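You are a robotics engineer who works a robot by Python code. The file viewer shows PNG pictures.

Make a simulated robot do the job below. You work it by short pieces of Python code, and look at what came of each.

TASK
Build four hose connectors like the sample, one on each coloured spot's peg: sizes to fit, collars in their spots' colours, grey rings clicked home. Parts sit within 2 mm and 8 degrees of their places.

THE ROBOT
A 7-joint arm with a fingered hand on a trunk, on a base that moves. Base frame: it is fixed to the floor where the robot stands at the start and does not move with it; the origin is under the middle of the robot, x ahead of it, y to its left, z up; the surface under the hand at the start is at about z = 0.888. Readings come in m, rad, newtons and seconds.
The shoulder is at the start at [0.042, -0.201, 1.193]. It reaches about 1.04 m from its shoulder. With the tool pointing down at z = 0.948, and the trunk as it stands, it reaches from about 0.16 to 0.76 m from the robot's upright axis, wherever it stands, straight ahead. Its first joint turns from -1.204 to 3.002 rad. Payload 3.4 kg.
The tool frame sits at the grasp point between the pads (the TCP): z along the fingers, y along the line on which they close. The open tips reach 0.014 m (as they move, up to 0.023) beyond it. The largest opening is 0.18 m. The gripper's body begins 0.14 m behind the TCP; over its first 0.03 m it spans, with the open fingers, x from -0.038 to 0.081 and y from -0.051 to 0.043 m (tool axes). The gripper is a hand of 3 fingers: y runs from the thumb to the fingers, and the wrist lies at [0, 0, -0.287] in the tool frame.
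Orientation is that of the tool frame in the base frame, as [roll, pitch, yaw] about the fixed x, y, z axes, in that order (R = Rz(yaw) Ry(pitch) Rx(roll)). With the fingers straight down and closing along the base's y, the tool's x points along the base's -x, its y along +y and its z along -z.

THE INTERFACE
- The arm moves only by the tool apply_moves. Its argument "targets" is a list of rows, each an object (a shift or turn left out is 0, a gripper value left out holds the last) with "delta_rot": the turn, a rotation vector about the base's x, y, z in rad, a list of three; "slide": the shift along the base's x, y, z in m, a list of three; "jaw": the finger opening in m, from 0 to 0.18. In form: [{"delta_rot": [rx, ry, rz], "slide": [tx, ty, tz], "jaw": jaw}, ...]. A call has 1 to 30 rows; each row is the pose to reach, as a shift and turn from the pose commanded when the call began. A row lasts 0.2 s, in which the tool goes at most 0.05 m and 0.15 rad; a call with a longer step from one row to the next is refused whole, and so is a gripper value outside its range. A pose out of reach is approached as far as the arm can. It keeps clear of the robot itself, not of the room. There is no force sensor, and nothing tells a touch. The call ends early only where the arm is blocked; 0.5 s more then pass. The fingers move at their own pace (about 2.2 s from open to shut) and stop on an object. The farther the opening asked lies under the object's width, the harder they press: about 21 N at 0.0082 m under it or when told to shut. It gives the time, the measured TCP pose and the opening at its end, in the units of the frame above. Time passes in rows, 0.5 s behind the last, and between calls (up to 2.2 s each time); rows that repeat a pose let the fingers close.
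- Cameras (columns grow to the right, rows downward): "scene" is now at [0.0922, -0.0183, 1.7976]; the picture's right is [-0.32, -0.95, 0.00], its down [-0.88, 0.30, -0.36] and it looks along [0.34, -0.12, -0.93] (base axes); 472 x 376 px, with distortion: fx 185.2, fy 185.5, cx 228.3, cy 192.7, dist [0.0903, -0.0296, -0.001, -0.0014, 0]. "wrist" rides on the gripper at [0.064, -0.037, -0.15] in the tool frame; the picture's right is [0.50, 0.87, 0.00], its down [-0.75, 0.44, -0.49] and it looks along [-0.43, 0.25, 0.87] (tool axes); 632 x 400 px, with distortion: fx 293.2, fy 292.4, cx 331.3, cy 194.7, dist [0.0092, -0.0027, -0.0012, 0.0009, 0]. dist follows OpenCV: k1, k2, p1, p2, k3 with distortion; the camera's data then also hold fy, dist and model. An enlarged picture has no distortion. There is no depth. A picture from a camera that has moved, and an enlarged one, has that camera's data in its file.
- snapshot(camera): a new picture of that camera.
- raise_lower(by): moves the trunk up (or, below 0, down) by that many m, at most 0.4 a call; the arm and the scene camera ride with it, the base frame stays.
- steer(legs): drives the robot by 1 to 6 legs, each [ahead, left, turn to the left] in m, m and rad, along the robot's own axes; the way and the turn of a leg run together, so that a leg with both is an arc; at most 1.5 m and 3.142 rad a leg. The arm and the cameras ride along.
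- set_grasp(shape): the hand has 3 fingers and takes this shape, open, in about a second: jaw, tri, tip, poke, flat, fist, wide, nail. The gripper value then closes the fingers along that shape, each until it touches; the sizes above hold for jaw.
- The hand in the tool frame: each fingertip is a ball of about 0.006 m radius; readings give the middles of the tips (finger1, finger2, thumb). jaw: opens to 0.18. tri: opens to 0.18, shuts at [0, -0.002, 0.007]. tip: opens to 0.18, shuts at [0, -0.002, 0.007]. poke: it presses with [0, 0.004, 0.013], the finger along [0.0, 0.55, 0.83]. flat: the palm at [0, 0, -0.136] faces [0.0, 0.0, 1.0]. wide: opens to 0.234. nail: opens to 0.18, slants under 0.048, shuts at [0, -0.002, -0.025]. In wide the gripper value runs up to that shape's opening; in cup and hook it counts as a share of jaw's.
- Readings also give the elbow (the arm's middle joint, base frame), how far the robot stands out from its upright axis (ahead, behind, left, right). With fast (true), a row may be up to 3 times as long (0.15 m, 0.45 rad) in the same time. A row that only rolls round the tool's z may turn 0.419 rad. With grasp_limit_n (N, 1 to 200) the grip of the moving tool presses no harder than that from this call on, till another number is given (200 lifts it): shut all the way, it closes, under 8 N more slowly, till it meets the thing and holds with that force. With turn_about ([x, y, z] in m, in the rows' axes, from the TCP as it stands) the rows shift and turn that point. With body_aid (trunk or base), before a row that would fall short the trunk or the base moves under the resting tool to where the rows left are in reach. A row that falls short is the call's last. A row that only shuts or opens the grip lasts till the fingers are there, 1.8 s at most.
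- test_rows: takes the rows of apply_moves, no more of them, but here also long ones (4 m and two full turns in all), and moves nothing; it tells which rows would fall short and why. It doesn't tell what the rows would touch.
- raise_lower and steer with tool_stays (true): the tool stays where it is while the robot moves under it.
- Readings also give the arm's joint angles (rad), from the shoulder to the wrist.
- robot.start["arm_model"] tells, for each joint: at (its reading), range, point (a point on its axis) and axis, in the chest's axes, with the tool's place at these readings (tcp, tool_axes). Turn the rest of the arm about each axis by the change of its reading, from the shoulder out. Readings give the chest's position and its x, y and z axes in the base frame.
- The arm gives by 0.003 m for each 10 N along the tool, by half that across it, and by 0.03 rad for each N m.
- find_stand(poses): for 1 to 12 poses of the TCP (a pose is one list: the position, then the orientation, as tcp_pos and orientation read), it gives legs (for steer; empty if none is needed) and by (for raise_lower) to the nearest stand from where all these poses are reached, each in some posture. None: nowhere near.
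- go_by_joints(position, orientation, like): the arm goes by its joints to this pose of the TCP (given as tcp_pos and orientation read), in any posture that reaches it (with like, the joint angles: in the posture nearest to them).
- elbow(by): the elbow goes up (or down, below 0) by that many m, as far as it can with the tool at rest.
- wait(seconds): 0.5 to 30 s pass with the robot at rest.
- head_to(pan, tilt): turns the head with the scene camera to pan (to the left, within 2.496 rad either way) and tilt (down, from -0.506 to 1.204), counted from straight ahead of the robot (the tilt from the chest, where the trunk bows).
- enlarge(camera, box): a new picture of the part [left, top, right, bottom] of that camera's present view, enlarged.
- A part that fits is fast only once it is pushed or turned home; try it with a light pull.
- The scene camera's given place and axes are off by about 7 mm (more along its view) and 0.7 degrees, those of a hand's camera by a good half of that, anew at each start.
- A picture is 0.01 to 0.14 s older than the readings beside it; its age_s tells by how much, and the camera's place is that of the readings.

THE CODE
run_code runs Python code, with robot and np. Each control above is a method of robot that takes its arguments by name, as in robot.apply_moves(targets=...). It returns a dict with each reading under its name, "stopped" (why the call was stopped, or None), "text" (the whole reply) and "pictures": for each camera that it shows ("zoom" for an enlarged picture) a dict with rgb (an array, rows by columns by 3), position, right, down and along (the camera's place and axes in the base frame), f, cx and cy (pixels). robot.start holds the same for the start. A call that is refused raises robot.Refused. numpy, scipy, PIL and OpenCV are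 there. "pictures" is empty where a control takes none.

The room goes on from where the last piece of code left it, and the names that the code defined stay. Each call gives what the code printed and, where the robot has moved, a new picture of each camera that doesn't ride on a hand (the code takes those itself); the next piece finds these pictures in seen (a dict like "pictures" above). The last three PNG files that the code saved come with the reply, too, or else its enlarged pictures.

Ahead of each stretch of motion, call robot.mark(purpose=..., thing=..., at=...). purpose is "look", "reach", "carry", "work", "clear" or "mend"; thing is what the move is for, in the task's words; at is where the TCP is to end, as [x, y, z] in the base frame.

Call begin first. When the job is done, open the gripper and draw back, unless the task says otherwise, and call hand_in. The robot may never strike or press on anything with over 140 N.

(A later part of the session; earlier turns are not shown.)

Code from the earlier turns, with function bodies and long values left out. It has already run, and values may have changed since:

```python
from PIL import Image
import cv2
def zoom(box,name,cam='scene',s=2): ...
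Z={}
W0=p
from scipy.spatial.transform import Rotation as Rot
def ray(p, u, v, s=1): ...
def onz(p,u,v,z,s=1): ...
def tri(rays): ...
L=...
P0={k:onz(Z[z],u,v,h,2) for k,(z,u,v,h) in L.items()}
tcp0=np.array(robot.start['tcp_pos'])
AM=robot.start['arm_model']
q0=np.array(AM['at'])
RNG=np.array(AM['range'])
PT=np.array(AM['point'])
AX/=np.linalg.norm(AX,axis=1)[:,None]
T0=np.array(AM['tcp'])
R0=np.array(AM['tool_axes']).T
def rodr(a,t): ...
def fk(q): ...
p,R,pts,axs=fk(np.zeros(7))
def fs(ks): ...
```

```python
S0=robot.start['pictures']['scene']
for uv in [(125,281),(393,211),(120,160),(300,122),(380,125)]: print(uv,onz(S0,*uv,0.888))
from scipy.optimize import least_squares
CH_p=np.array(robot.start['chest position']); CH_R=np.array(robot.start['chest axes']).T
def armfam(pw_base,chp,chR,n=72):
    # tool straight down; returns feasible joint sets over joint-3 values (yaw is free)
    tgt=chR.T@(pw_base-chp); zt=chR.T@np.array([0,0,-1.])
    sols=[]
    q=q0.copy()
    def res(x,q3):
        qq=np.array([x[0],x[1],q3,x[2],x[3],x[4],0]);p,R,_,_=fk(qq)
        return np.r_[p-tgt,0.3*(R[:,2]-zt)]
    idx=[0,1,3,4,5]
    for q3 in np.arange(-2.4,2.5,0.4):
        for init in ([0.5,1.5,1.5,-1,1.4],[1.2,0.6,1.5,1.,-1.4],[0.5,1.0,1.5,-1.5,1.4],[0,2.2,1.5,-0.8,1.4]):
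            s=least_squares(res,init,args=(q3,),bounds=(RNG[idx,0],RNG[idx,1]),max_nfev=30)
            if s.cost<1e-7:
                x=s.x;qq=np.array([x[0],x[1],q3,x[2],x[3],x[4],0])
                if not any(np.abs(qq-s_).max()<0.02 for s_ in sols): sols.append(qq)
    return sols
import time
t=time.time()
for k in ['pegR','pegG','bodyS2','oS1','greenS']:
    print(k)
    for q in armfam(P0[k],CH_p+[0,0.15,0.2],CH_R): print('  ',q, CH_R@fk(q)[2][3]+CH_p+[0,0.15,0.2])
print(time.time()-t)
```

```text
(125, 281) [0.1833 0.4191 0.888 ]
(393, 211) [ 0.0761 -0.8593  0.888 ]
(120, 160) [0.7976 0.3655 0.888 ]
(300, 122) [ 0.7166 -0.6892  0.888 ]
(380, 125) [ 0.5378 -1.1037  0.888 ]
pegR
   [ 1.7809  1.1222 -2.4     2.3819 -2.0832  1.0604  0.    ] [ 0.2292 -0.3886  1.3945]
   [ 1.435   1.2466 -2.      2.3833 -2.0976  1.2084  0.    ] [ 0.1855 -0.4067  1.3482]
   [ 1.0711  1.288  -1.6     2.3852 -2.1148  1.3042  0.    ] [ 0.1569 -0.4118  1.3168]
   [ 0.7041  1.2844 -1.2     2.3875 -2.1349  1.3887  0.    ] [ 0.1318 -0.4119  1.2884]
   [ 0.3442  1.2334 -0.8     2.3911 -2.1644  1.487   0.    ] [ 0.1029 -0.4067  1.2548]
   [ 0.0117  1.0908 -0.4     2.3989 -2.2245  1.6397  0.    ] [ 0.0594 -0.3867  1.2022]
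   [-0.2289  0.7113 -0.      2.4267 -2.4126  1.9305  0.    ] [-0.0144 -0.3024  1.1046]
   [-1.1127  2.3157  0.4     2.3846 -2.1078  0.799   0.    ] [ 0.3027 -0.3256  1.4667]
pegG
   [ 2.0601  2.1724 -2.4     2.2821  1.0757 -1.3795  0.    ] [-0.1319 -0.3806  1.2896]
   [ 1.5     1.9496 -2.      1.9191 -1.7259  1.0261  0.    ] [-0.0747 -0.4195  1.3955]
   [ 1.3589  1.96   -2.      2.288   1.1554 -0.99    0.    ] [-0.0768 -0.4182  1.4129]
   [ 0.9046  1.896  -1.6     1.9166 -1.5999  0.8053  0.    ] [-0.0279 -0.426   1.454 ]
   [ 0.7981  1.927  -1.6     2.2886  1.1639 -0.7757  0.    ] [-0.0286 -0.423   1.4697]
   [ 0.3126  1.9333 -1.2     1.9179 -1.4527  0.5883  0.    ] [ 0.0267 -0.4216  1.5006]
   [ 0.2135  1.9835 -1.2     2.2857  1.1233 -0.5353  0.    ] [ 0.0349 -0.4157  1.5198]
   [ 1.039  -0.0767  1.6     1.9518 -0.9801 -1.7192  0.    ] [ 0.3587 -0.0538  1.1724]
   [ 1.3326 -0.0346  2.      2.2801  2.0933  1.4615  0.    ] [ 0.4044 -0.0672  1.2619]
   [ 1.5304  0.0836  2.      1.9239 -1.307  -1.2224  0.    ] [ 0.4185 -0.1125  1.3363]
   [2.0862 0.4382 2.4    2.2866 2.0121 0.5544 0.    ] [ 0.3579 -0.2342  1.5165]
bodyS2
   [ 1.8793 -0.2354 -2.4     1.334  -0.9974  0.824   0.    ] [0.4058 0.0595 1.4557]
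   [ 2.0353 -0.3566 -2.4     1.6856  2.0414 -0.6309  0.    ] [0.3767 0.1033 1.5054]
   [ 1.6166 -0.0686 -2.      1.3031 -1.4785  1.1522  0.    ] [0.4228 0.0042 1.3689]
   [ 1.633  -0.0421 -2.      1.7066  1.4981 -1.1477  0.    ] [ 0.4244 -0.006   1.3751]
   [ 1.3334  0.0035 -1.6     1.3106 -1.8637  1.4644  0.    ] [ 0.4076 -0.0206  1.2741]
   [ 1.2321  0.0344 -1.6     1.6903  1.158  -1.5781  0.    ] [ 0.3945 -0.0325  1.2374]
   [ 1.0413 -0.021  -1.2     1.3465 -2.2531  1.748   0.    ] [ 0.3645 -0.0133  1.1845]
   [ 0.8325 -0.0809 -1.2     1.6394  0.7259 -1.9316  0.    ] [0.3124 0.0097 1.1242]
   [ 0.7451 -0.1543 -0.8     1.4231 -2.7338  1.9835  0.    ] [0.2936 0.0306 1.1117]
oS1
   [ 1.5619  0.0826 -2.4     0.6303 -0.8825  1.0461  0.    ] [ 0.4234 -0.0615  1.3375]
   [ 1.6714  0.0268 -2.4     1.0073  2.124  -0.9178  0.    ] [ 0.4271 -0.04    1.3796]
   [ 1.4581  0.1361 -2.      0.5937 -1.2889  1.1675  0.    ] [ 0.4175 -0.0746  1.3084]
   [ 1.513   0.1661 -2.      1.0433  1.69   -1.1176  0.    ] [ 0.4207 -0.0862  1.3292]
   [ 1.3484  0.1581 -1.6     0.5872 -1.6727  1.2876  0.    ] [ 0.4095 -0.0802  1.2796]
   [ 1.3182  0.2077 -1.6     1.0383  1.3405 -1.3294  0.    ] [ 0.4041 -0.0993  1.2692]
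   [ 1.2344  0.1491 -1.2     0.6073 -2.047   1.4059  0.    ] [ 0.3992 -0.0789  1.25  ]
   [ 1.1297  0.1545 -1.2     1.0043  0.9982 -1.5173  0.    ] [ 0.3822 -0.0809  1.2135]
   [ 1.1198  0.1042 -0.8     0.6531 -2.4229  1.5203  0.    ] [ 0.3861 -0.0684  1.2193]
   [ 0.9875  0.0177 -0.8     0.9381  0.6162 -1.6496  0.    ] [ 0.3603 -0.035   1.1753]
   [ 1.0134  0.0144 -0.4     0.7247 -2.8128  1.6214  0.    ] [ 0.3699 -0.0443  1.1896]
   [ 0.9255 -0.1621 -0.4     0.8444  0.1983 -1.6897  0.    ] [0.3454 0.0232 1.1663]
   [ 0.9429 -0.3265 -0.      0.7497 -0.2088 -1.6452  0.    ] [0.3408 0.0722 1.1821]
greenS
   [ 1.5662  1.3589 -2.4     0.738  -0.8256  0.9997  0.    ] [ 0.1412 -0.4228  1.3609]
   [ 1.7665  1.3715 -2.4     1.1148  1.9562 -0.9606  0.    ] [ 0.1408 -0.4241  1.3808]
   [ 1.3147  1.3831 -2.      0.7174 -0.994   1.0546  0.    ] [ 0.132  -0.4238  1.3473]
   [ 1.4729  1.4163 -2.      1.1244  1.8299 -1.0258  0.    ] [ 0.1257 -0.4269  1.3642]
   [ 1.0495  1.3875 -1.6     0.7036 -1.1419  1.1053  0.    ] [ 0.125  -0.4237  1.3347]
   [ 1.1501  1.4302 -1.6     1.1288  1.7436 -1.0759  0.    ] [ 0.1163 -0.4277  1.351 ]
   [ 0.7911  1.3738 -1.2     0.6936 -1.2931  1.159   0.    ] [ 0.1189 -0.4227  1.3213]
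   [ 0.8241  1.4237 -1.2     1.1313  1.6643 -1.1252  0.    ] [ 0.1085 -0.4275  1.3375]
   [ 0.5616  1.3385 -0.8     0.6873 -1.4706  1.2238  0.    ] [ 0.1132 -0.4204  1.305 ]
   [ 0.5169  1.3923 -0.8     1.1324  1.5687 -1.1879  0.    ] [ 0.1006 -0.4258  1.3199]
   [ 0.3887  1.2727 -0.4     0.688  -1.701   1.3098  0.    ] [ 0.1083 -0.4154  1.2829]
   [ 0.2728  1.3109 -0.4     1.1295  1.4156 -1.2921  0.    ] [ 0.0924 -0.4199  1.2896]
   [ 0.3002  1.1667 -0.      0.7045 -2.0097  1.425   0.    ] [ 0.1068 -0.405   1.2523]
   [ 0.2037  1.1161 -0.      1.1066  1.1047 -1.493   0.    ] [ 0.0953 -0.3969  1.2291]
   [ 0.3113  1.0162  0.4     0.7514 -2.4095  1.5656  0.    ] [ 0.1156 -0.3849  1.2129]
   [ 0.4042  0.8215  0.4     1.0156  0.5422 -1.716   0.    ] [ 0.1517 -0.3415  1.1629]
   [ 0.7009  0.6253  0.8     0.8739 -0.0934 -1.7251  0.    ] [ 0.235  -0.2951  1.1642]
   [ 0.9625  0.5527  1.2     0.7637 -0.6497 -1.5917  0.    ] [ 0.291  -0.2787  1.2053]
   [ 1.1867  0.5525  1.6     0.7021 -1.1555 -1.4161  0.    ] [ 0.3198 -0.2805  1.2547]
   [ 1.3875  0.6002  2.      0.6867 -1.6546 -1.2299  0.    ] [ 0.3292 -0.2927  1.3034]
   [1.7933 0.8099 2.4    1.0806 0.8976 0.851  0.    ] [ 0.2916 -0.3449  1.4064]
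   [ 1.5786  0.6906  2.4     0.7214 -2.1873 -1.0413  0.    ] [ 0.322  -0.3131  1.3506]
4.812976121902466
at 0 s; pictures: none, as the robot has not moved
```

```python
P0['greyL2']=onz(Z['w3'],366,545,0.905,2); print(P0['greyL2'], onz(Z['w3'],797,703,0.905,2), onz(Z['w3'],552,78,0.9,2))
def ik_q3(pw,chp,chR,q3,init):
    tgt=chR.T@(pw-chp); zt=chR.T@np.array([0,0,-1.])
    def res(x):
        qq=np.array([x[0],x[1],q3,x[2],x[3],x[4],0]);p,R,_,_=fk(qq)
        return np.r_[p-tgt,0.3*(R[:,2]-zt)]
    s=least_squares(res,init,max_nfev=40)
    x=s.x
    return (np.array([x[0],x[1],q3,x[2],x[3],x[4],0]) if s.cost<1e-7 else None)
for dz in (0.1,0.17,0.23):
  for zz in (0.89,1.05):
    row=[]
    for d in (0.2,0.23,0.26,0.3,0.5,0.66,0.69,0.72,0.75):
        q=ik_q3(np.array([0.042+d,-0.2,zz]),CH_p+[0,0,dz],CH_R,-1.5,[1.2,0.8,1.5,-1.8,1.3])
        row.append((d,None if q is None else round(q[3],2)))
    print(dz,zz,row)
```

```text
[ 0.5389 -0.639   0.905 ] [ 0.5236 -0.5069  0.905 ] [ 0.3839 -0.6197  0.9   ]
0.1 0.89 [(0.2, np.float64(2.52)), (0.23, np.float64(2.44)), (0.26, np.float64(2.36)), (0.3, np.float64(2.24)), (0.5, np.float64(1.61)), (0.66, np.float64(0.88)), (0.69, np.float64(0.67)), (0.72, np.float64(0.37)), (0.75, None)]
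0.1 1.05 [(0.2, np.float64(2.58)), (0.23, np.float64(2.49)), (0.26, np.float64(2.41)), (0.3, np.float64(2.29)), (0.5, np.float64(1.64)), (0.66, np.float64(0.93)), (0.69, np.float64(0.73)), (0.72, np.float64(0.46)), (0.75, None)]
0.17 0.89 [(0.2, np.float64(2.42)), (0.23, np.float64(2.34)), (0.26, np.float64(2.27)), (0.3, np.float64(2.16)), (0.5, np.float64(1.53)), (0.66, np.float64(0.78)), (0.69, np.float64(0.54)), (0.72, None), (0.75, None)]
0.17 1.05 [(0.2, np.float64(2.58)), (0.23, np.float64(2.5)), (0.26, np.float64(2.41)), (0.3, np.float64(2.3)), (0.5, np.float64(1.65)), (0.66, np.float64(0.94)), (0.69, np.float64(0.74)), (0.72, np.float64(0.48)), (0.75, None)]
0.23 0.89 [(0.2, np.float64(2.3)), (0.23, np.float64(2.24)), (0.26, np.float64(2.16)), (0.3, np.float64(2.06)), (0.5, np.float64(1.44)), (0.66, np.float64(0.64)), (0.69, np.float64(0.32)), (0.72, None), (0.75, None)]
0.23 1.05 [(0.2, np.float64(2.55)), (0.23, np.float64(2.47)), (0.26, np.float64(2.38)), (0.3, np.float64(2.27)), (0.5, np.float64(1.63)), (0.66, np.float64(0.91)), (0.69, np.float64(0.71)), (0.72, np.float64(0.42)), (0.75, None)]
at 0 s; pictures: none, as the robot has not moved
```

```python
# store start-pose close pictures of fixed features first (free)
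CAL=[]
def tile(cam,boxes):
    return [robot.enlarge(camera=cam,box=b)['pictures']['zoom'] for b in boxes]
def grid_boxes(W,H,w,h,ov=0.25):
    xs=np.linspace(0,W-w,int(np.ceil((W-w)/(w*(1-ov))))+1); ys=np.linspace(0,H-h,int(np.ceil((H-h)/(h*(1-ov))))+1)
    return [[int(x),int(y),int(x)+w,int(y)+h] for y in ys for x in xs]
t=time.time()
V0={'st':{k:v for k,v in robot.start.items() if k not in('pictures','text','arm_model')},'full':W0,'tiles':tile('wrist',grid_boxes(632,400,158,100,0.3))}
print(len(V0['tiles']),time.time()-t)
SC0=tile('scene',[[x,y,x+78,y+62] for y in (135,165,195) for x in (120,160,200,240,280)])
robot.mark(purpose='reach',thing='large hose connector body',at=[0.265,0.05,0.94])
r=robot.raise_lower(by=0.2,tool_stays=True)
print(r['text'])
```

```text
36 11.226139783859253
time_s: 3.4
tcp_pos: [0.3473, -0.3859, 1.1517]
orientation: [-3.138, -0.002, -3.141]
width: 0.18
shape: jaw
fingertips: [[0.0828, 0.0486, 0.0065], [-0.0827, 0.0476, 0.0071], [0.0005, -0.0951, 0.0074]]
joint angles: [-0.016, 2.135, -0.248, 2.082, -1.161, 1.098, 1.916]
elbow: [0.0556, -0.5311, 1.5878]
trunk travel left (down, up): [-0.5, 0.042]
robot x, y, heading: [0.0011, 0.0015, -0.002]
stands out: [0.439, 0.259, 0.24, 0.612]
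chest position: [0.0018, 0.0001, 1.3912]
chest axes: [[1.0, 0.0, -0.0027], [0.0, 1.0, -0.0002], [0.0027, 0.0002, 1.0]]
head pan, tilt: [-0.33, 1.201]
at 3 s; pictures: scene, 093_zoom.png, 094_zoom.png, 095_zoom.png
```

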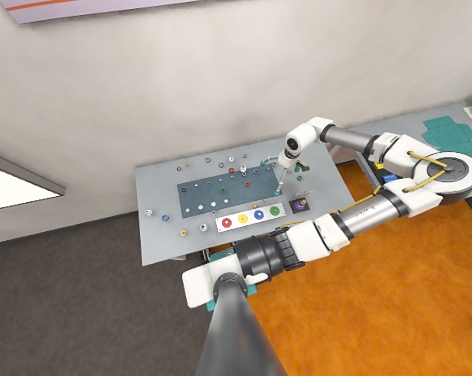

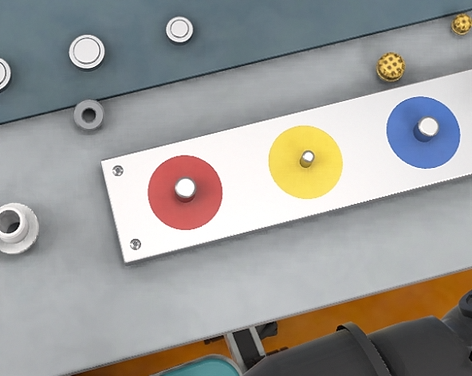

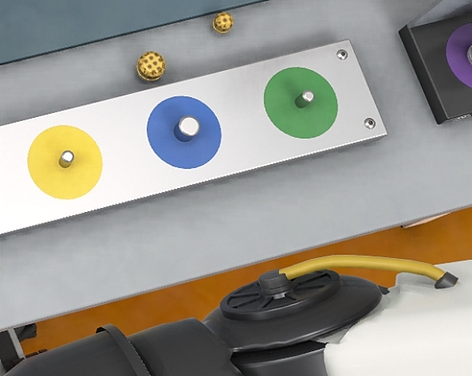

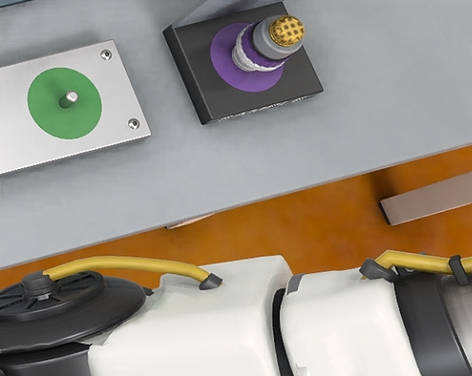

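```python
ST=r
S1=seen['scene']
print({k:v for k,v in S1.items() if k!='rgb'})
def proj(p,X):
    X=np.atleast_2d(X)-np.array(p['position'])
    x=X@np.array(p['right']);y=X@np.array(p['down']);z=X@np.array(p['along'])
    x=x/z;y=y/z
    if p.get('dist') is not None and np.any(p.get('dist')):
        k1,k2,p1,p2,k3=p['dist'];r2=x*x+y*y;f=1+k1*r2+k2*r2**2+k3*r2**3
        x,y=x*f+2*p1*x*y+p2*(r2+2*x*x),y*f+p1*(r2+2*y*y)+2*p2*x*y
    return np.c_[p['f']*x+p['cx'],p.get('fy',p['f'])*y+p['cy']]
u,v=proj(S1,[0.2,-0.53,0.92])[0]
Z['samp2']=zoom([int(u-22),int(v-19),int(u+22),int(v+16)],'samp2.png')
tcp=np.array(r['tcp_pos'])
for yaw in (0,0.52,1.05,-0.52):
  print('yaw',yaw)
  for k in ['bodyL2','pegR','redL','oL1','greyL2','capB','bodyS1','pegG','greenS','oS2','greyS1','capD']:
    x=P0[k]
    t=robot.test_rows(targets=[{'slide':list(map(float,[x[0]-tcp[0],x[1]-tcp[1],1.03-tcp[2]])),'delta_rot':[0,0,yaw]},{'slide':list(map(float,x-tcp)),'delta_rot':[0,0,yaw]}])
    print('  ',k,t['text'].split('|')[0].split('\n')[0][:110])
```

```text
{'position': array([ 0.0296, -0.0185,  1.9945]), 'right': array([-0.3235, -0.9462,  0.0007]), 'down': array([-0.8824,  0.3014, -0.3612]), 'along': array([ 0.3416, -0.1175, -0.9325]), 'f': 185.2, 'cx': 228.3, 'cy': 192.7, 'fy': 185.5, 'dist': array([ 0.0903, -0.0296, -0.001 , -0.0014,  0.    ]), 'model': 'radial', 'age_s': 0.03}
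samp2.png 10.85 times; it has an f, cx and cy of its own
yaw 0
   bodyL2 would fall short: row 1, 2 (row 1: joint 6, 7 at its end (1 is at the shoulder); short by 0.141 m and 0.017 ra
   pegR would fall short: row 1 (row 1: joint 6, 7 at its end (1 is at the shoulder); short by 0.012 m and 0.0 rad; an
   redL every row is in reach
   oL1 every row is in reach
   greyL2 every row is in reach
   capB every row is in reach
   bodyS1 every row is in reach
   pegG every row is in reach
   greenS every row is in reach
   oS2 every row is in reach
   greyS1 every row is in reach
   capD every row is in reach
yaw 0.52
   bodyL2 every row is in reach
   pegR every row is in reach
   redL every row is in reach
   oL1 every row is in reach
   greyL2 every row is in reach
   capB every row is in reach
   bodyS1 every row is in reach
   pegG every row is in reach
   greenS every row is in reach
   oS2 every row is in reach
   greyS1 every row is in reach
   capD every row is in reach
yaw 1.05
   bodyL2 would fall short: row 1, 2 (row 1: joint 1, 2 at its end (1 is at the shoulder); short by 0.132 m and 0.297 ra
   pegR every row is in reach
   redL every row is in reach
   oL1 every row is in reach
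   greyL2 every row is in reach
   capB every row is in reach
   bodyS1 every row is in reach
   pegG every row is in reach
   greenS every row is in reach
   oS2 every row is in reach
   greyS1 every row is in reach
   capD every row is in reach
yaw -0.52
   bodyL2 would fall short: row 1, 2 (row 1: joint 2, 7 at its end (1 is at the shoulder); short by 0.221 m and 0.262 ra
   pegR would fall short: row 1, 2 (row 1: joint 2, 7 at its end (1 is at the shoulder); short by 0.126 m and 0.209 ra
   redL every row is in reach
   oL1 every row is in reach
   greyL2 every row is in reach
   capB every row is in reach
   bodyS1 every row is in reach
   pegG every row is in reach
   greenS every row is in reach
   oS2 every row is in reach
   greyS1 every row is in reach
   capD every row is in reach
at 3 s; pictures: scene, samp2.png
```

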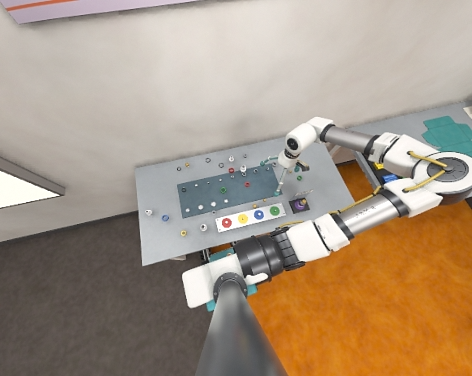

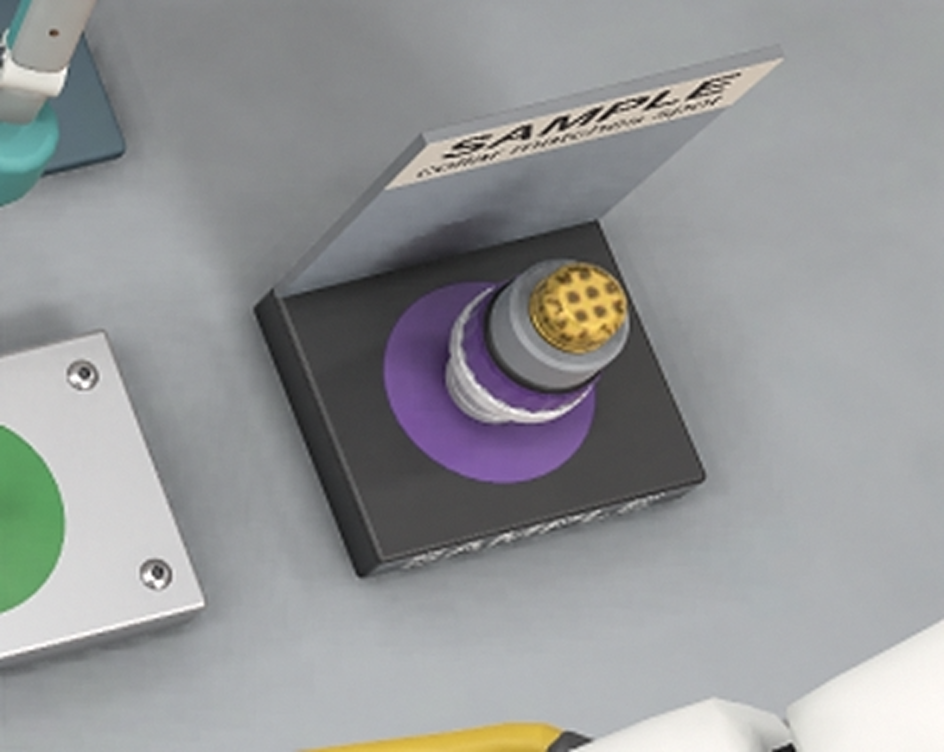

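```python
def Rof(o): return Rot.from_euler('xyz',o).as_matrix()
RD=Rof([np.pi,0,np.pi])
def Ryaw(y): return Rot.from_rotvec([0,0,y]).as_matrix()@RD
def chest(st): return np.array(st['chest position']),np.array(st['chest axes']).T
def ik_full(pw,Rw,chp,chR,q3,init):
    tgt=chR.T@(pw-chp); Rt=chR.T@Rw
    def mk(x): return np.array([x[0],x[1],q3,x[2],x[3],x[4],x[5]])
    def res(x):
        p,R,_,_=fk(mk(x)); return np.r_[p-tgt,0.3*Rot.from_matrix(R@Rt.T).as_rotvec()]
    s=least_squares(res,init,max_nfev=60)
    return mk(s.x) if s.cost<1e-7 else None
chp,chR=chest(ST)
for q3 in (-0.25,-0.6,-1.0,-1.4,-1.8):
    q=ik_full(tcp,Ryaw(0),chp,chR,q3,[0.5,1.8,2.08,-1.3,1.1,1.9]); print(q,chR@fk(q)[2][3]+chp)
for q3 in (-0.6,-1.0,-1.4):
  print(q3)
  for k in ['bodyL2','pegR','redL','greyL2','pegG','greenS','oS2','greyS1']:
    q=ik_full(P0[k]+[0,0,0.05],Ryaw(0.52),chp,chR,q3,[0.8,1.0,1.8,-1.8,1.3,1.5]); print('  ',k,q,None if q is None else chR@fk(q)[2][3]+chp)
```

```text
[ 0.4071  1.5369 -0.25    2.0616 -1.5247  1.7232  2.0761] [ 0.0569 -0.5857  1.3835]
[ 0.7434  1.5556 -0.6     2.0616 -1.5135  1.7016  2.0748] [ 0.0557 -0.5859  1.3907]
[ 1.1389  1.5606 -1.      2.0617 -1.5096  1.6943  2.0743] [ 0.0553 -0.5859  1.3932]
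[ 1.5363  1.5622 -1.4     2.0617 -1.5073  1.6901  2.0741] [ 0.0551 -0.5859  1.3946]
[ 1.9341  1.5622 -1.8     2.0618 -1.5054  1.6866  2.0738] [ 0.0549 -0.5859  1.3957]
-0.6
   bodyL2 [ 0.1512 -0.1083 -0.6     2.2888 -3.1482  2.4736  1.6541] [ 0.103  -0.1418  1.0182]
   pegR [ 0.2658  0.4751 -0.6     2.4024 -2.4378  2.2293  2.076 ] [ 0.1372 -0.3612  1.0592]
   redL [ 0.775   0.5836 -0.6     1.3827 -2.3075  1.8095  1.4301] [ 0.2703 -0.3983  1.1721]
   greyL2 [ 0.8701  1.0182 -0.6     0.7344 -2.0545  1.5336  0.6024] [ 0.2031 -0.5194  1.2703]
   pegG [-0.1445  1.9822 -0.6     2.2845 -1.7411  0.7428  1.7388] [ 0.0662 -0.5613  1.5225]
   greenS [-0.8256  2.3011 -0.6     1.5508 -0.0021  0.4887  0.065 ] [ 0.217  -0.5001  1.5358]
   oS2 [ 0.7626 -0.0995 -0.6     1.2513 -2.7812  1.9316  1.6985] [ 0.3021 -0.1451  1.1329]
   greyS1 [ 0.9497  0.6131 -0.6     0.932  -2.3096  1.6731  1.0786] [ 0.2996 -0.408   1.2224]
-1.0
   bodyL2 [ 0.6231  0.2055 -1.      2.1441 -2.3509  2.1883  2.4444] [ 0.2567 -0.2535  1.0899]
   pegR [ 0.6197  0.679  -1.      2.3643 -2.1757  1.9497  2.4023] [ 0.2175 -0.422   1.1427]
   redL [ 0.9808  0.7127 -1.      1.3516 -2.03    1.6178  1.5512] [ 0.286  -0.4326  1.2327]
   greyL2 [ 1.0228  1.0794 -1.      0.7171 -1.7922  1.433   0.6312] [ 0.2042 -0.5279  1.298 ]
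   pegG [ 0.4016  1.8211 -1.      2.2867 -1.7923  0.9799  1.6651] [ 0.009  -0.5809  1.461 ]
   greenS [ 0.5932  1.5565 -1.      1.3498 -1.4891  1.1706  0.8237] [ 0.0525 -0.5858  1.3732]
   oS2 [ 0.9784  0.0499 -1.      1.176  -2.3323  1.7488  1.9275] [ 0.3494 -0.1936  1.1891]
   greyS1 [ 1.097   0.7004 -1.      0.8989 -2.003   1.5351  1.1533] [ 0.305  -0.4288  1.2633]
-1.4
   bodyL2 [ 1.0428  0.31   -1.4     2.1036 -2.0146  1.8134  2.7456] [ 0.3474 -0.2887  1.2052]
   pegR [ 0.9907  0.7485 -1.4     2.3487 -2.0362  1.6926  2.5852] [ 0.2765 -0.4401  1.2283]
   redL [ 1.2145  0.7677 -1.4     1.3364 -1.8015  1.4339  1.6134] [ 0.3018 -0.4459  1.2909]
   greyL2 [ 1.2003  1.1085 -1.4     0.7125 -1.5539  1.3402  0.6387] [ 0.2082 -0.5317  1.3228]
   pegG [ 0.8718  1.7853 -1.4     2.2881 -1.8202  1.0932  1.6276] [-0.0155 -0.5841  1.4275]
   greenS [ 0.986   1.5586 -1.4     1.35   -1.4819  1.1647  0.8232] [ 0.0532 -0.5858  1.3749]
   oS2 [ 1.205   0.1109 -1.4     1.1358 -1.9545  1.5291  2.0523] [ 0.3822 -0.2126  1.257 ]
   greyS1 [ 1.2644  0.7399 -1.4     0.8834 -1.7219  1.3978  1.1879] [ 0.3128 -0.4375  1.3031]
at 3 s; pictures: none, as the robot has not moved
```

```python
YAW=1.49
wp=np.array([0.302,-0.146,1.085])
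q=ik_full(wp,Ryaw(YAW),chp,chR,-1.3,[0.9,0.8,2.3,-2.0,1.7,1.5]); print(q)
ori=Rot.from_matrix(Ryaw(YAW)).as_euler('xyz'); print(ori)
robot.mark(purpose='reach',thing='large hose connector body',at=[0.265,0.05,0.94])
r=robot.go_by_joints(position=list(map(float,wp)),orientation=list(map(float,ori)),like=list(map(float,q)))
print(r['text']); ST=r
def state(r): return {k:v for k,v in r.items() if k not in('pictures','text')}
w=robot.snapshot(camera='wrist'); print(w['text'])
p=w['pictures']['wrist']
Image.fromarray(cv2.resize(p['rgb'],None,fx=2,fy=2,interpolation=cv2.INTER_CUBIC)).save('w.png')
print({k:v for k,v in p.items() if k!='rgb'})
```

```text
[ 1.278   0.954  -1.3     2.3377 -1.6732  1.7081  1.4344]
[-3.1416  0.     -1.6516]
time_s: 7.6
tcp_pos: [0.3006, -0.1457, 1.0858]
orientation: [3.141, 0.0, -1.653]
width: 0.18
shape: jaw
fingertips: [[0.0828, 0.0486, 0.0065], [-0.0827, 0.0476, 0.0071], [0.0005, -0.0951, 0.0074]]
joint angles: [1.288, 0.97, -1.332, 2.349, -1.684, 1.682, 1.436]
elbow: [0.2563, -0.5016, 1.3361]
trunk travel left (down, up): [-0.5, 0.042]
robot x, y, heading: [0.0011, 0.0015, -0.002]
stands out: [0.411, 0.259, 0.24, 0.572]
chest position: [0.0044, 0.0014, 1.3965]
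chest axes: [[1.0, 0.0, -0.0032], [0.0, 1.0, -0.0014], [0.0032, 0.0014, 1.0]]
head pan, tilt: [-0.33, 1.201]
taken
{'position': array([ 0.3336, -0.2132,  1.2354]), 'right': array([-0.9048, -0.4257,  0.0001]), 'down': array([-0.3708,  0.7885,  0.4907]), 'along': array([-0.209 ,  0.4439, -0.8714]), 'f': 293.2, 'cx': 331.3, 'cy': 194.7, 'fy': 292.4, 'dist': array([ 0.0092, -0.0027, -0.0012,  0.0009,  0.    ]), 'model': 'radial', 'age_s': 0.054}
at 8 s; pictures: scene, w.png
```

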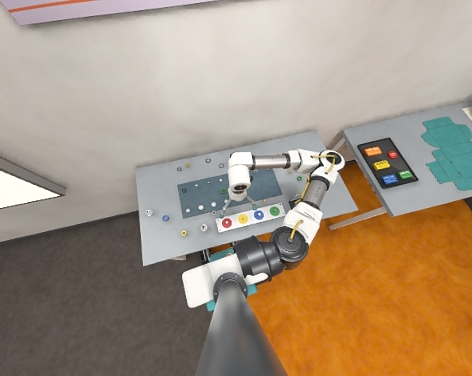

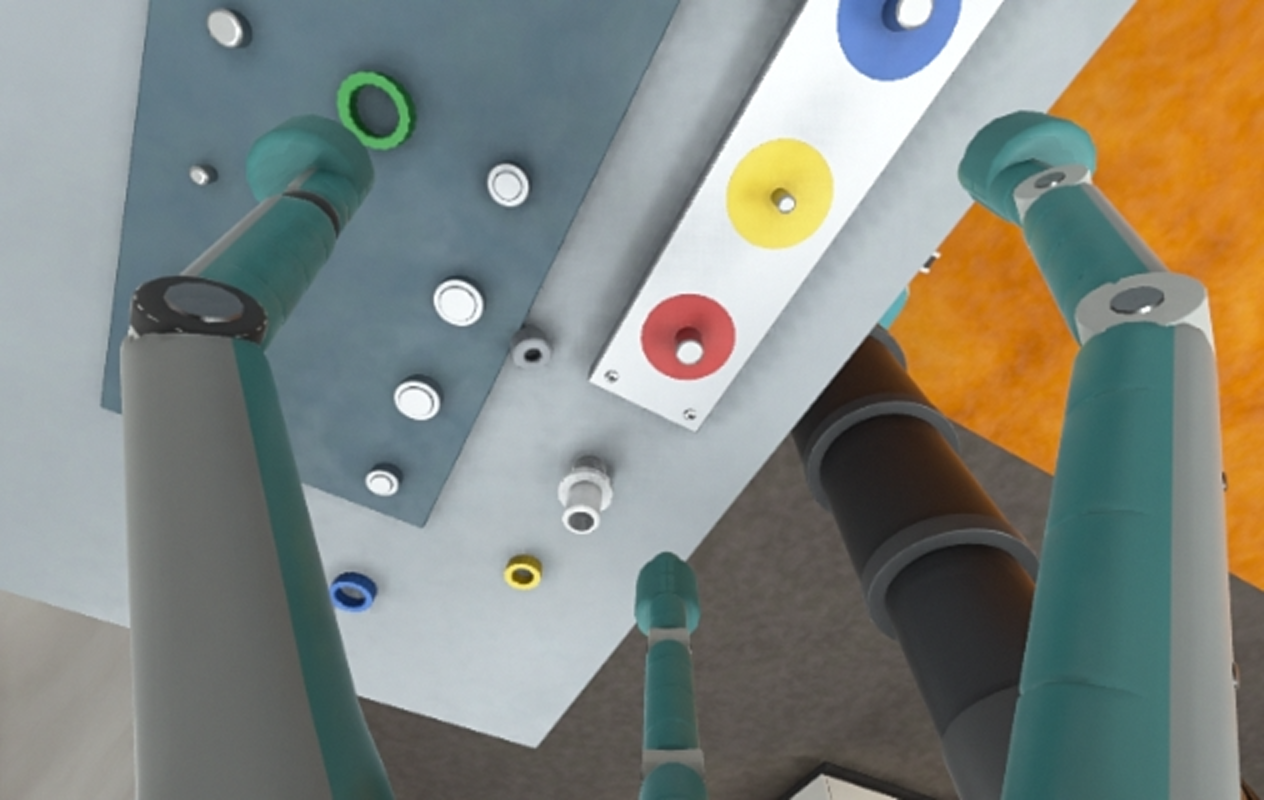

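```python
V1={'st':state(r),'full':p,'tiles':tile('wrist',[b for b in grid_boxes(632,400,158,100,0.3) if b[0]<440 and b[1]<280])}
V1['tiles']+=tile('wrist',[[292,135,397,202],[338,62,443,129],[240,215,345,282],[397,0,502,67]])
def show(p,name,s=2):
    Image.fromarray(cv2.resize(p['rgb'],None,fx=s,fy=s,interpolation=cv2.INTER_CUBIC)).save(name)
show(V1['tiles'][-4],'a.png');show(V1['tiles'][-2],'b.png')
u,v=proj(seen['scene'],[0.48,-0.6,0.9])[0]
Z['r2']=zoom([int(u-36),int(v-29),int(u+36),int(v+29)],'c.png')
```

```text
c.png 6.56 times; it has an f, cx and cy of its own
at 8 s; pictures: a.png, b.png, c.png
```

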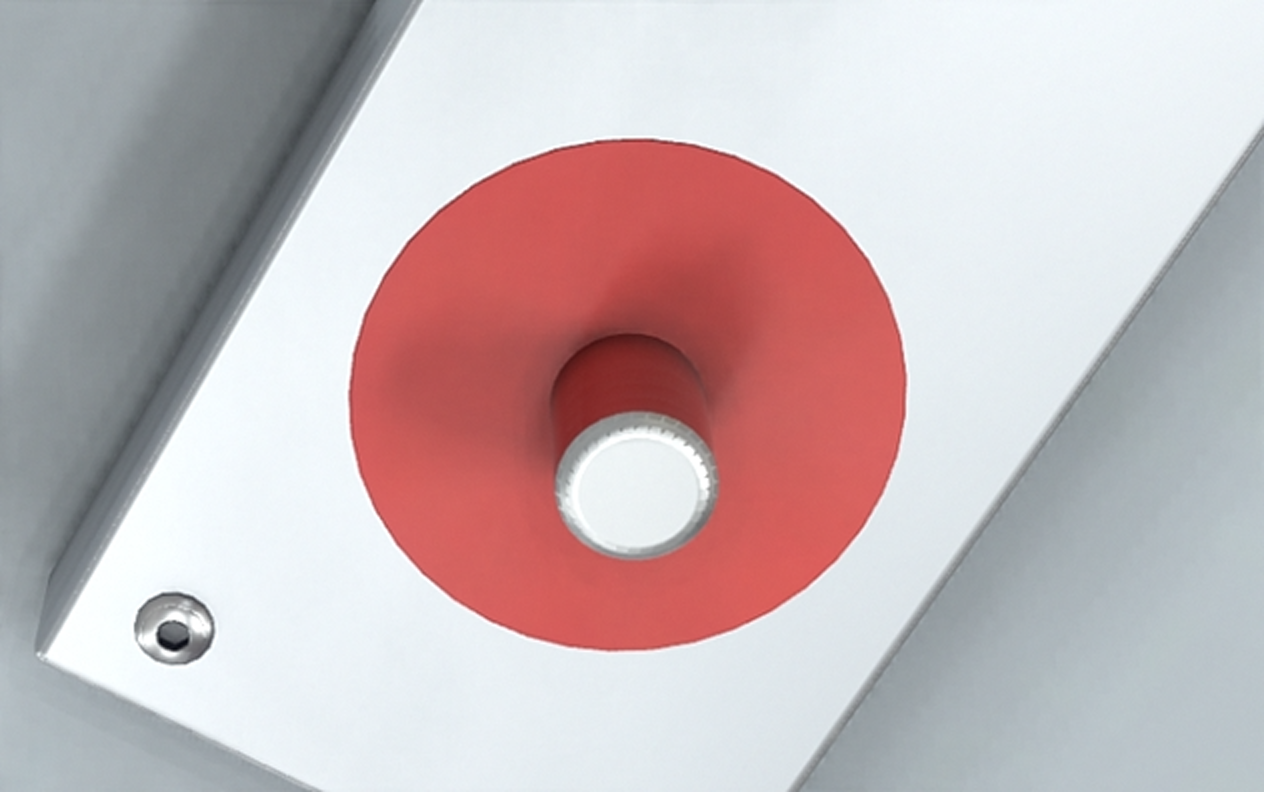

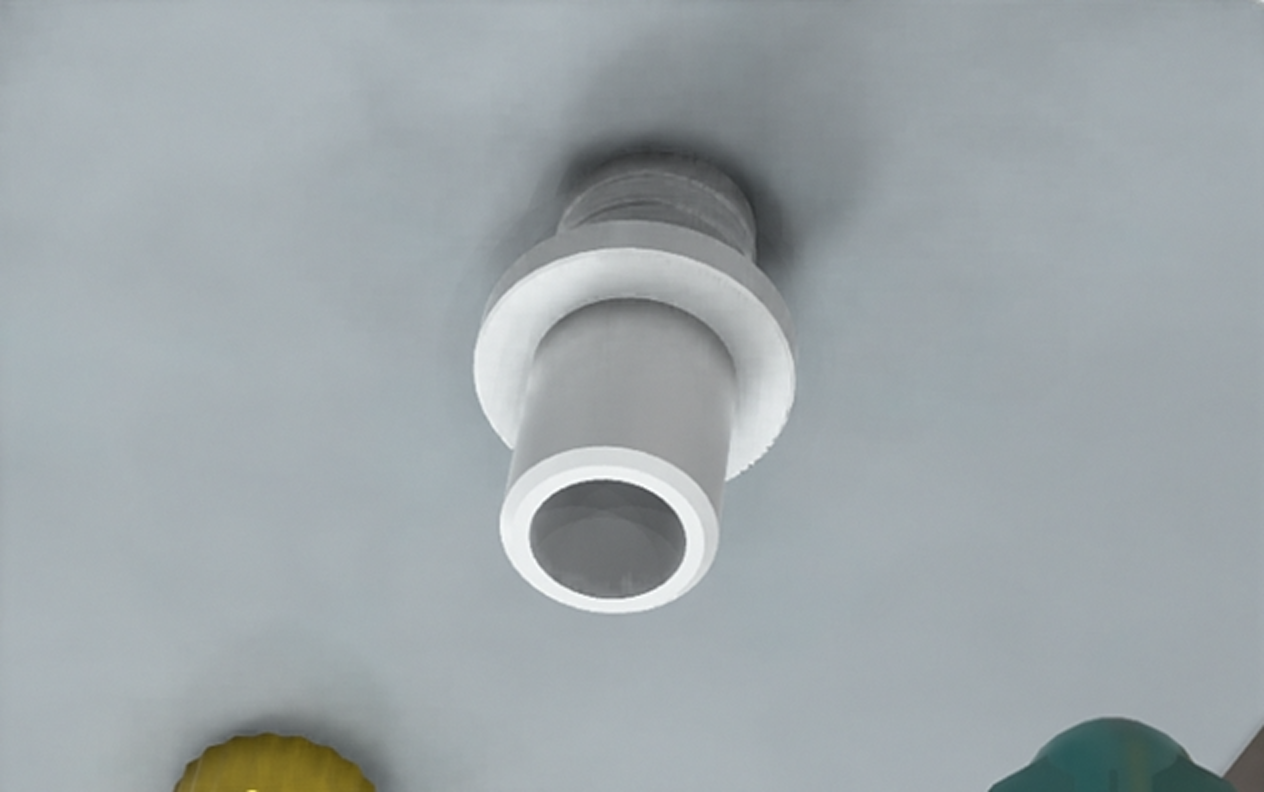

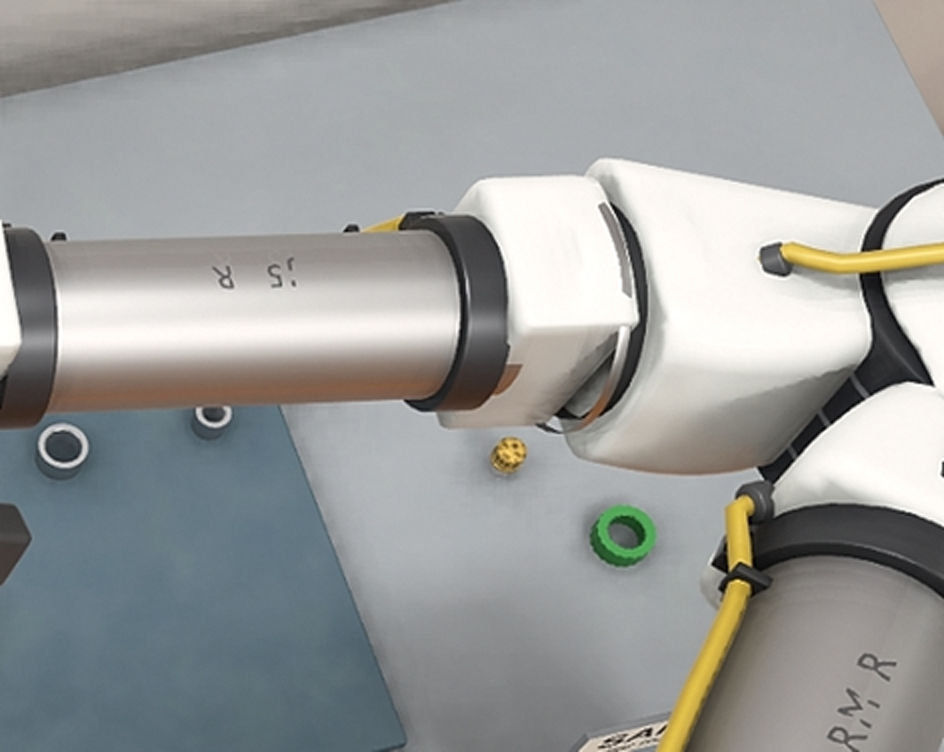

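```python
from scipy.ndimage import map_coordinates, gaussian_filter
MNT=np.zeros(6)  # correction of wrist camera: dt (cam axes), rotvec (cam axes)
def campose(p,m=None):
    m=MNT if m is None else m
    R=np.c_[p['right'],p['down'],p['along']].astype(float)
    U,_,Vt=np.linalg.svd(R);R=U@Vt
    t=np.array(p['position'],float)
    if p.get('scene'): return t,R
    if 'dpose' in p:
        d=p['dpose']; t=t+d[:3]; R=Rot.from_rotvec(d[3:]).as_matrix()@R
    return t+R@m[:3],R@Rot.from_rotvec(m[3:]).as_matrix()
def cor(p,m=None):
    t,R=campose(p,m); q=dict(p); q.update(position=t,right=R[:,0],down=R[:,1],along=R[:,2]); return q
def circ(c,r,th): return np.c_[c[0]+r*np.cos(th),c[1]+r*np.sin(th),np.full(len(th),c[2])]
def best_tile(V,c,r):
    best=None
    th=np.linspace(0,2*np.pi,24,endpoint=False)
    for t in V['tiles']:
        uv=proj(cor(t),circ(c,r,th));H,W=t['rgb'].shape[:2]
        ins=((uv[:,0]>6)&(uv[:,0]<W-6)&(uv[:,1]>6)&(uv[:,1]<H-6)).mean()
        m=uv.mean(0); sc=ins*10+t['f']/1500-0.3*np.hypot((m[0]-W/2)/W,(m[1]-H/2)/H)
        if best is None or sc>best[0]: best=(sc,t)
    return best[1]
def edges(t,c,r,win,n=120,arc=None,pol=0,chan=None,sig=0.8):
    # win: half width in m; returns pixel edge points and strengths
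    th=np.linspace(0,2*np.pi,n,endpoint=False) if arc is None else np.linspace(arc[0],arc[1],n)
    pc=cor(t); uv=proj(pc,circ(c,r,th)); tg=proj(pc,circ(c,r,th+1e-3))-uv
    nr=np.c_[tg[:,1],-tg[:,0]]; nr/=np.linalg.norm(nr,axis=1)[:,None]
    out=proj(pc,circ(c,r*1.01,th))-uv; nr*=np.sign((nr*out).sum(1))[:,None]
    wpx=max(2.0,win*t['f']/np.dot(np.array(c)-pc['position'],pc['along']))
    s=np.arange(-wpx-1,wpx+1.01,0.25)
    im=t['rgb'].astype(np.float32)
    if chan is not None: im=(im@np.array(chan,np.float32))[...,None]
    im=gaussian_filter(im,(sig,sig,0))
    U=uv[:,0,None]+nr[:,0,None]*s; Vv=uv[:,1,None]+nr[:,1,None]*s
    prof=np.stack([map_coordinates(im[...,k],[Vv,U],order=1,mode='nearest') for k in range(im.shape[2])],-1)
    g=(prof[:,8:]-prof[:,:-8])/2; ss=s[4:-4]
    G=np.linalg.norm(g,axis=2) if pol==0 else pol*g.mean(2)
    i=G.argmax(1); ok=(i>0)&(i<len(ss)-1); st=G[np.arange(n),i]
    H,W=im.shape[:2]; pts=uv+nr*ss[i][:,None]
    ok&=(pts[:,0]>3)&(pts[:,0]<W-4)&(pts[:,1]>3)&(pts[:,1]<H-4)&(st>1.5)
    return pts[ok],st[ok]
def nrm(t,pts): return np.c_[(pts[:,0]-t['cx'])/t['f'],(pts[:,1]-t['cy'])/t.get('fy',t['f']),np.ones(len(pts))]
def backz(t,pts,z,m=None):
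    o,R=campose(t,m); d=nrm(t,pts)@R.T
    return o+d*((z-o[2])/d[:,2])[:,None]
def fitc(t,c,r,wins=(0.002,0.001,0.0005),fixr=False,free='r',**kw):
    c=np.array(c,float)
    for w in wins:
        pts,st=edges(t,c,r,w,**kw)
        if len(pts)<8: return None
        if free=='r' and not fixr:
            X=backz(t,pts,c[2])
            s=least_squares(lambda x:np.hypot(X[:,0]-x[0],X[:,1]-x[1])-x[2],[c[0],c[1],r],loss='cauchy',f_scale=w/6,x_scale=1e-3); c[:2]=s.x[:2]; r=s.x[2]
        elif free=='z':
            def f(x):
                X=backz(t,pts,x[2]); return np.hypot(X[:,0]-x[0],X[:,1]-x[1])-r
            s=least_squares(f,c,loss='cauchy',f_scale=w/6,x_scale=1e-3); c=s.x.copy()
        else:
            X=backz(t,pts,c[2])
            s=least_squares(lambda x:np.hypot(X[:,0]-x[0],X[:,1]-x[1])-r,c[:2],loss='cauchy',f_scale=w/6,x_scale=1e-3); c[:2]=s.x
    inl=np.abs(s.fun)<max(0.00015,2.5*np.median(np.abs(s.fun)))
    return dict(c=c,r=r,t=t,pts=pts[inl],rms=float(np.sqrt(np.mean(s.fun[inl]**2))),n=int(inl.sum()))
def overlay(t,circles=(),pts=None,crop=None,size=400):
    pc=cor(t); th=np.linspace(0,2*np.pi,90); s=3
    im=cv2.resize(t['rgb'],None,fx=s,fy=s,interpolation=cv2.INTER_CUBIC).copy(); allp=[]
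    cols=[(255,0,255),(0,255,255),(255,128,0),(0,255,0),(255,255,0),(0,0,255),(255,0,0)]
    for i,(c,r) in enumerate(circles):
        uv=(proj(pc,circ(c,r,th))+0.5)*s-0.5; allp.append(uv)
        for a in uv[:-1]: cv2.circle(im,(int(round(a[0]*16)),int(round(a[1]*16))),28,cols[i%7],-1,cv2.LINE_AA,4)
    if pts is not None:
        for a in (pts+0.5)*s-0.5: cv2.circle(im,(int(a[0]*16),int(a[1]*16)),20,(255,255,0),-1,cv2.LINE_AA,4)
    if crop:
        A=np.vstack(allp); m=(A.max(0)+A.min(0))/2; h=(A.max(0)-A.min(0)).max()*crop/2
        M=np.array([[size/(2*h),0,size/2-m[0]*size/(2*h)],[0,size/(2*h),size/2-m[1]*size/(2*h)]])
        im=cv2.warpAffine(im,M,(size,size),flags=cv2.INTER_AREA)
    return im
def sheet(ims,name,ncol=4):
    while len(ims)%ncol: ims=ims+[np.zeros_like(ims[0])]
    Image.fromarray(np.vstack([np.hstack(ims[i:i+ncol]) for i in range(0,len(ims),ncol)])).save(name)
man={'spotB':((893,116),(899,15),0.90,0.030),'discA':((921,398),(508,185),0.897,0.012),'discB':((988,442),(458,301),0.897,0.0155),
'greenL':((856,457),(374,110),0.9,0.013),'pin1':((799,514),(226,27),0.9,0.007),'pin2':((863,549),(200,174),0.9,0.004),'greyS2':((1049,404),(532,353),0.9,0.005),'bodyL2':((1236,405),(581,519),0.95,0.008)}
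for k,(a,b,z,rr) in man.items():
    print(k,tri([ray(V0['full'],*a,2),ray(V1['full'],*b,2)]))
```

```text
spotB (array([ 0.2369, -0.2795,  0.8915]), [0.0004035695857197149, 0.00040356958571974235])
discA (array([ 0.3861, -0.1201,  0.8898]), [0.00034174287766071, 0.00034174287766065533])
discB (array([ 0.3925, -0.0385,  0.8866]), [0.0013616784132640702, 0.0013616784132640346])
greenL (array([ 0.4616, -0.1256,  0.887 ]), [0.0018407001042583786, 0.0018407001042583053])
pin1 (array([ 0.5347, -0.133 ,  0.8918]), [0.0008019819862346705, 0.0008019819862346958])
pin2 (array([ 0.5415, -0.0527,  0.8902]), [0.0015742700431211822, 0.0015742700431210957])
greyS2 (array([ 0.3393, -0.0244,  0.8877]), [0.000793561002024477, 0.0007935610020245357])
bodyL2 (array([0.2652, 0.0682, 0.9189]), [0.00036004359620282067, 0.00036004359620270244])
at 8 s; pictures: none, as the robot has not moved
```

```python
def fitv(V,uv,z,r,wins=(0.003,0.0015,0.0007),**kw):
    c=onz(cor(V['full']),uv[0],uv[1],z,2); t=best_tile(V,c,r); return fitc(t,c,r,wins,**kw)
F={}
spec={'spotB':((893,116),(899,15),0.892,0.031,{}),'discA':((921,398),(508,185),0.89,0.012,dict(pol=-1)),'discB':((988,442),(458,301),0.888,0.0155,dict(pol=-1)),
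'pegB':((904,120),(914,12),0.91,0.0075,dict(pol=-1,chan=[1,0,0])),'greyS2':((1049,404),(532,353),0.888,0.0048,dict(pol=1)),'bodyL2':((1236,405),(581,519),0.919,0.008,dict(pol=1)),
'spotY':((990,212),(780,193),0.892,0.031,dict(pol=1,chan=[0,0,1])),'pin1':((799,514),(226,27),0.892,0.0065,dict(pol=-1)),'spotR':(None,(688,336),0.892,0.031,{}),'spotG':((770,15),None,0.892,0.031,{})}
ims=[]
for k,(a,b,z,rr,kw) in spec.items():
    for vi,(V,uv) in enumerate(((V0,a),(V1,b))):
        if uv is None: continue
        f=fitv(V,uv,z,rr,**kw); F[k,vi]=f
        print(k,vi,f['c'],round(f['r'],5),f['n'],round(f['rms']*1000,3))
        ims.append(overlay(f['t'],[(f['c'],f['r'])],None,crop=1.5,size=300))
sheet(ims,'a.png',6)
```

```text
spotB 0 [ 0.2383 -0.279   0.892 ] 0.03002 112 0.064
spotB 1 [ 0.2374 -0.2802  0.892 ] 0.03003 66 0.04
discA 0 [ 0.386  -0.1188  0.89  ] 0.01127 117 0.148
discA 1 [ 0.386  -0.1198  0.89  ] 0.01128 100 0.098
discB 0 [ 0.3924 -0.0372  0.888 ] 0.01482 113 0.16
discB 1 [ 0.3927 -0.038   0.888 ] 0.01497 88 0.092
pegB 0 [ 0.2373 -0.2774  0.91  ] 0.00713 85 0.107
pegB 1 [ 0.2369 -0.2806  0.91  ] 0.00803 51 0.063
greyS2 0 [ 0.3397 -0.0221  0.888 ] 0.00444 74 0.226
greyS2 1 [ 0.3391 -0.0232  0.888 ] 0.00531 91 0.291
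bodyL2 0 [0.2669 0.0715 0.919 ] 0.00912 118 0.074
bodyL2 1 [0.2644 0.0701 0.919 ] 0.00943 119 0.062
spotY 0 [ 0.2459 -0.1791  0.892 ] 0.02995 57 0.089
spotY 1 [ 0.245  -0.1799  0.892 ] 0.0302 120 0.054
pin1 0 [ 0.5353 -0.1316  0.892 ] 0.00809 87 0.162
pin1 1 [ 0.536  -0.1326  0.892 ] 0.00803 76 0.1
spotR 1 [ 0.2525 -0.0791  0.892 ] 0.03034 110 0.067
spotG 0 [ 0.2307 -0.3789  0.892 ] 0.03002 67 0.045
at 8 s; pictures: a.png
```

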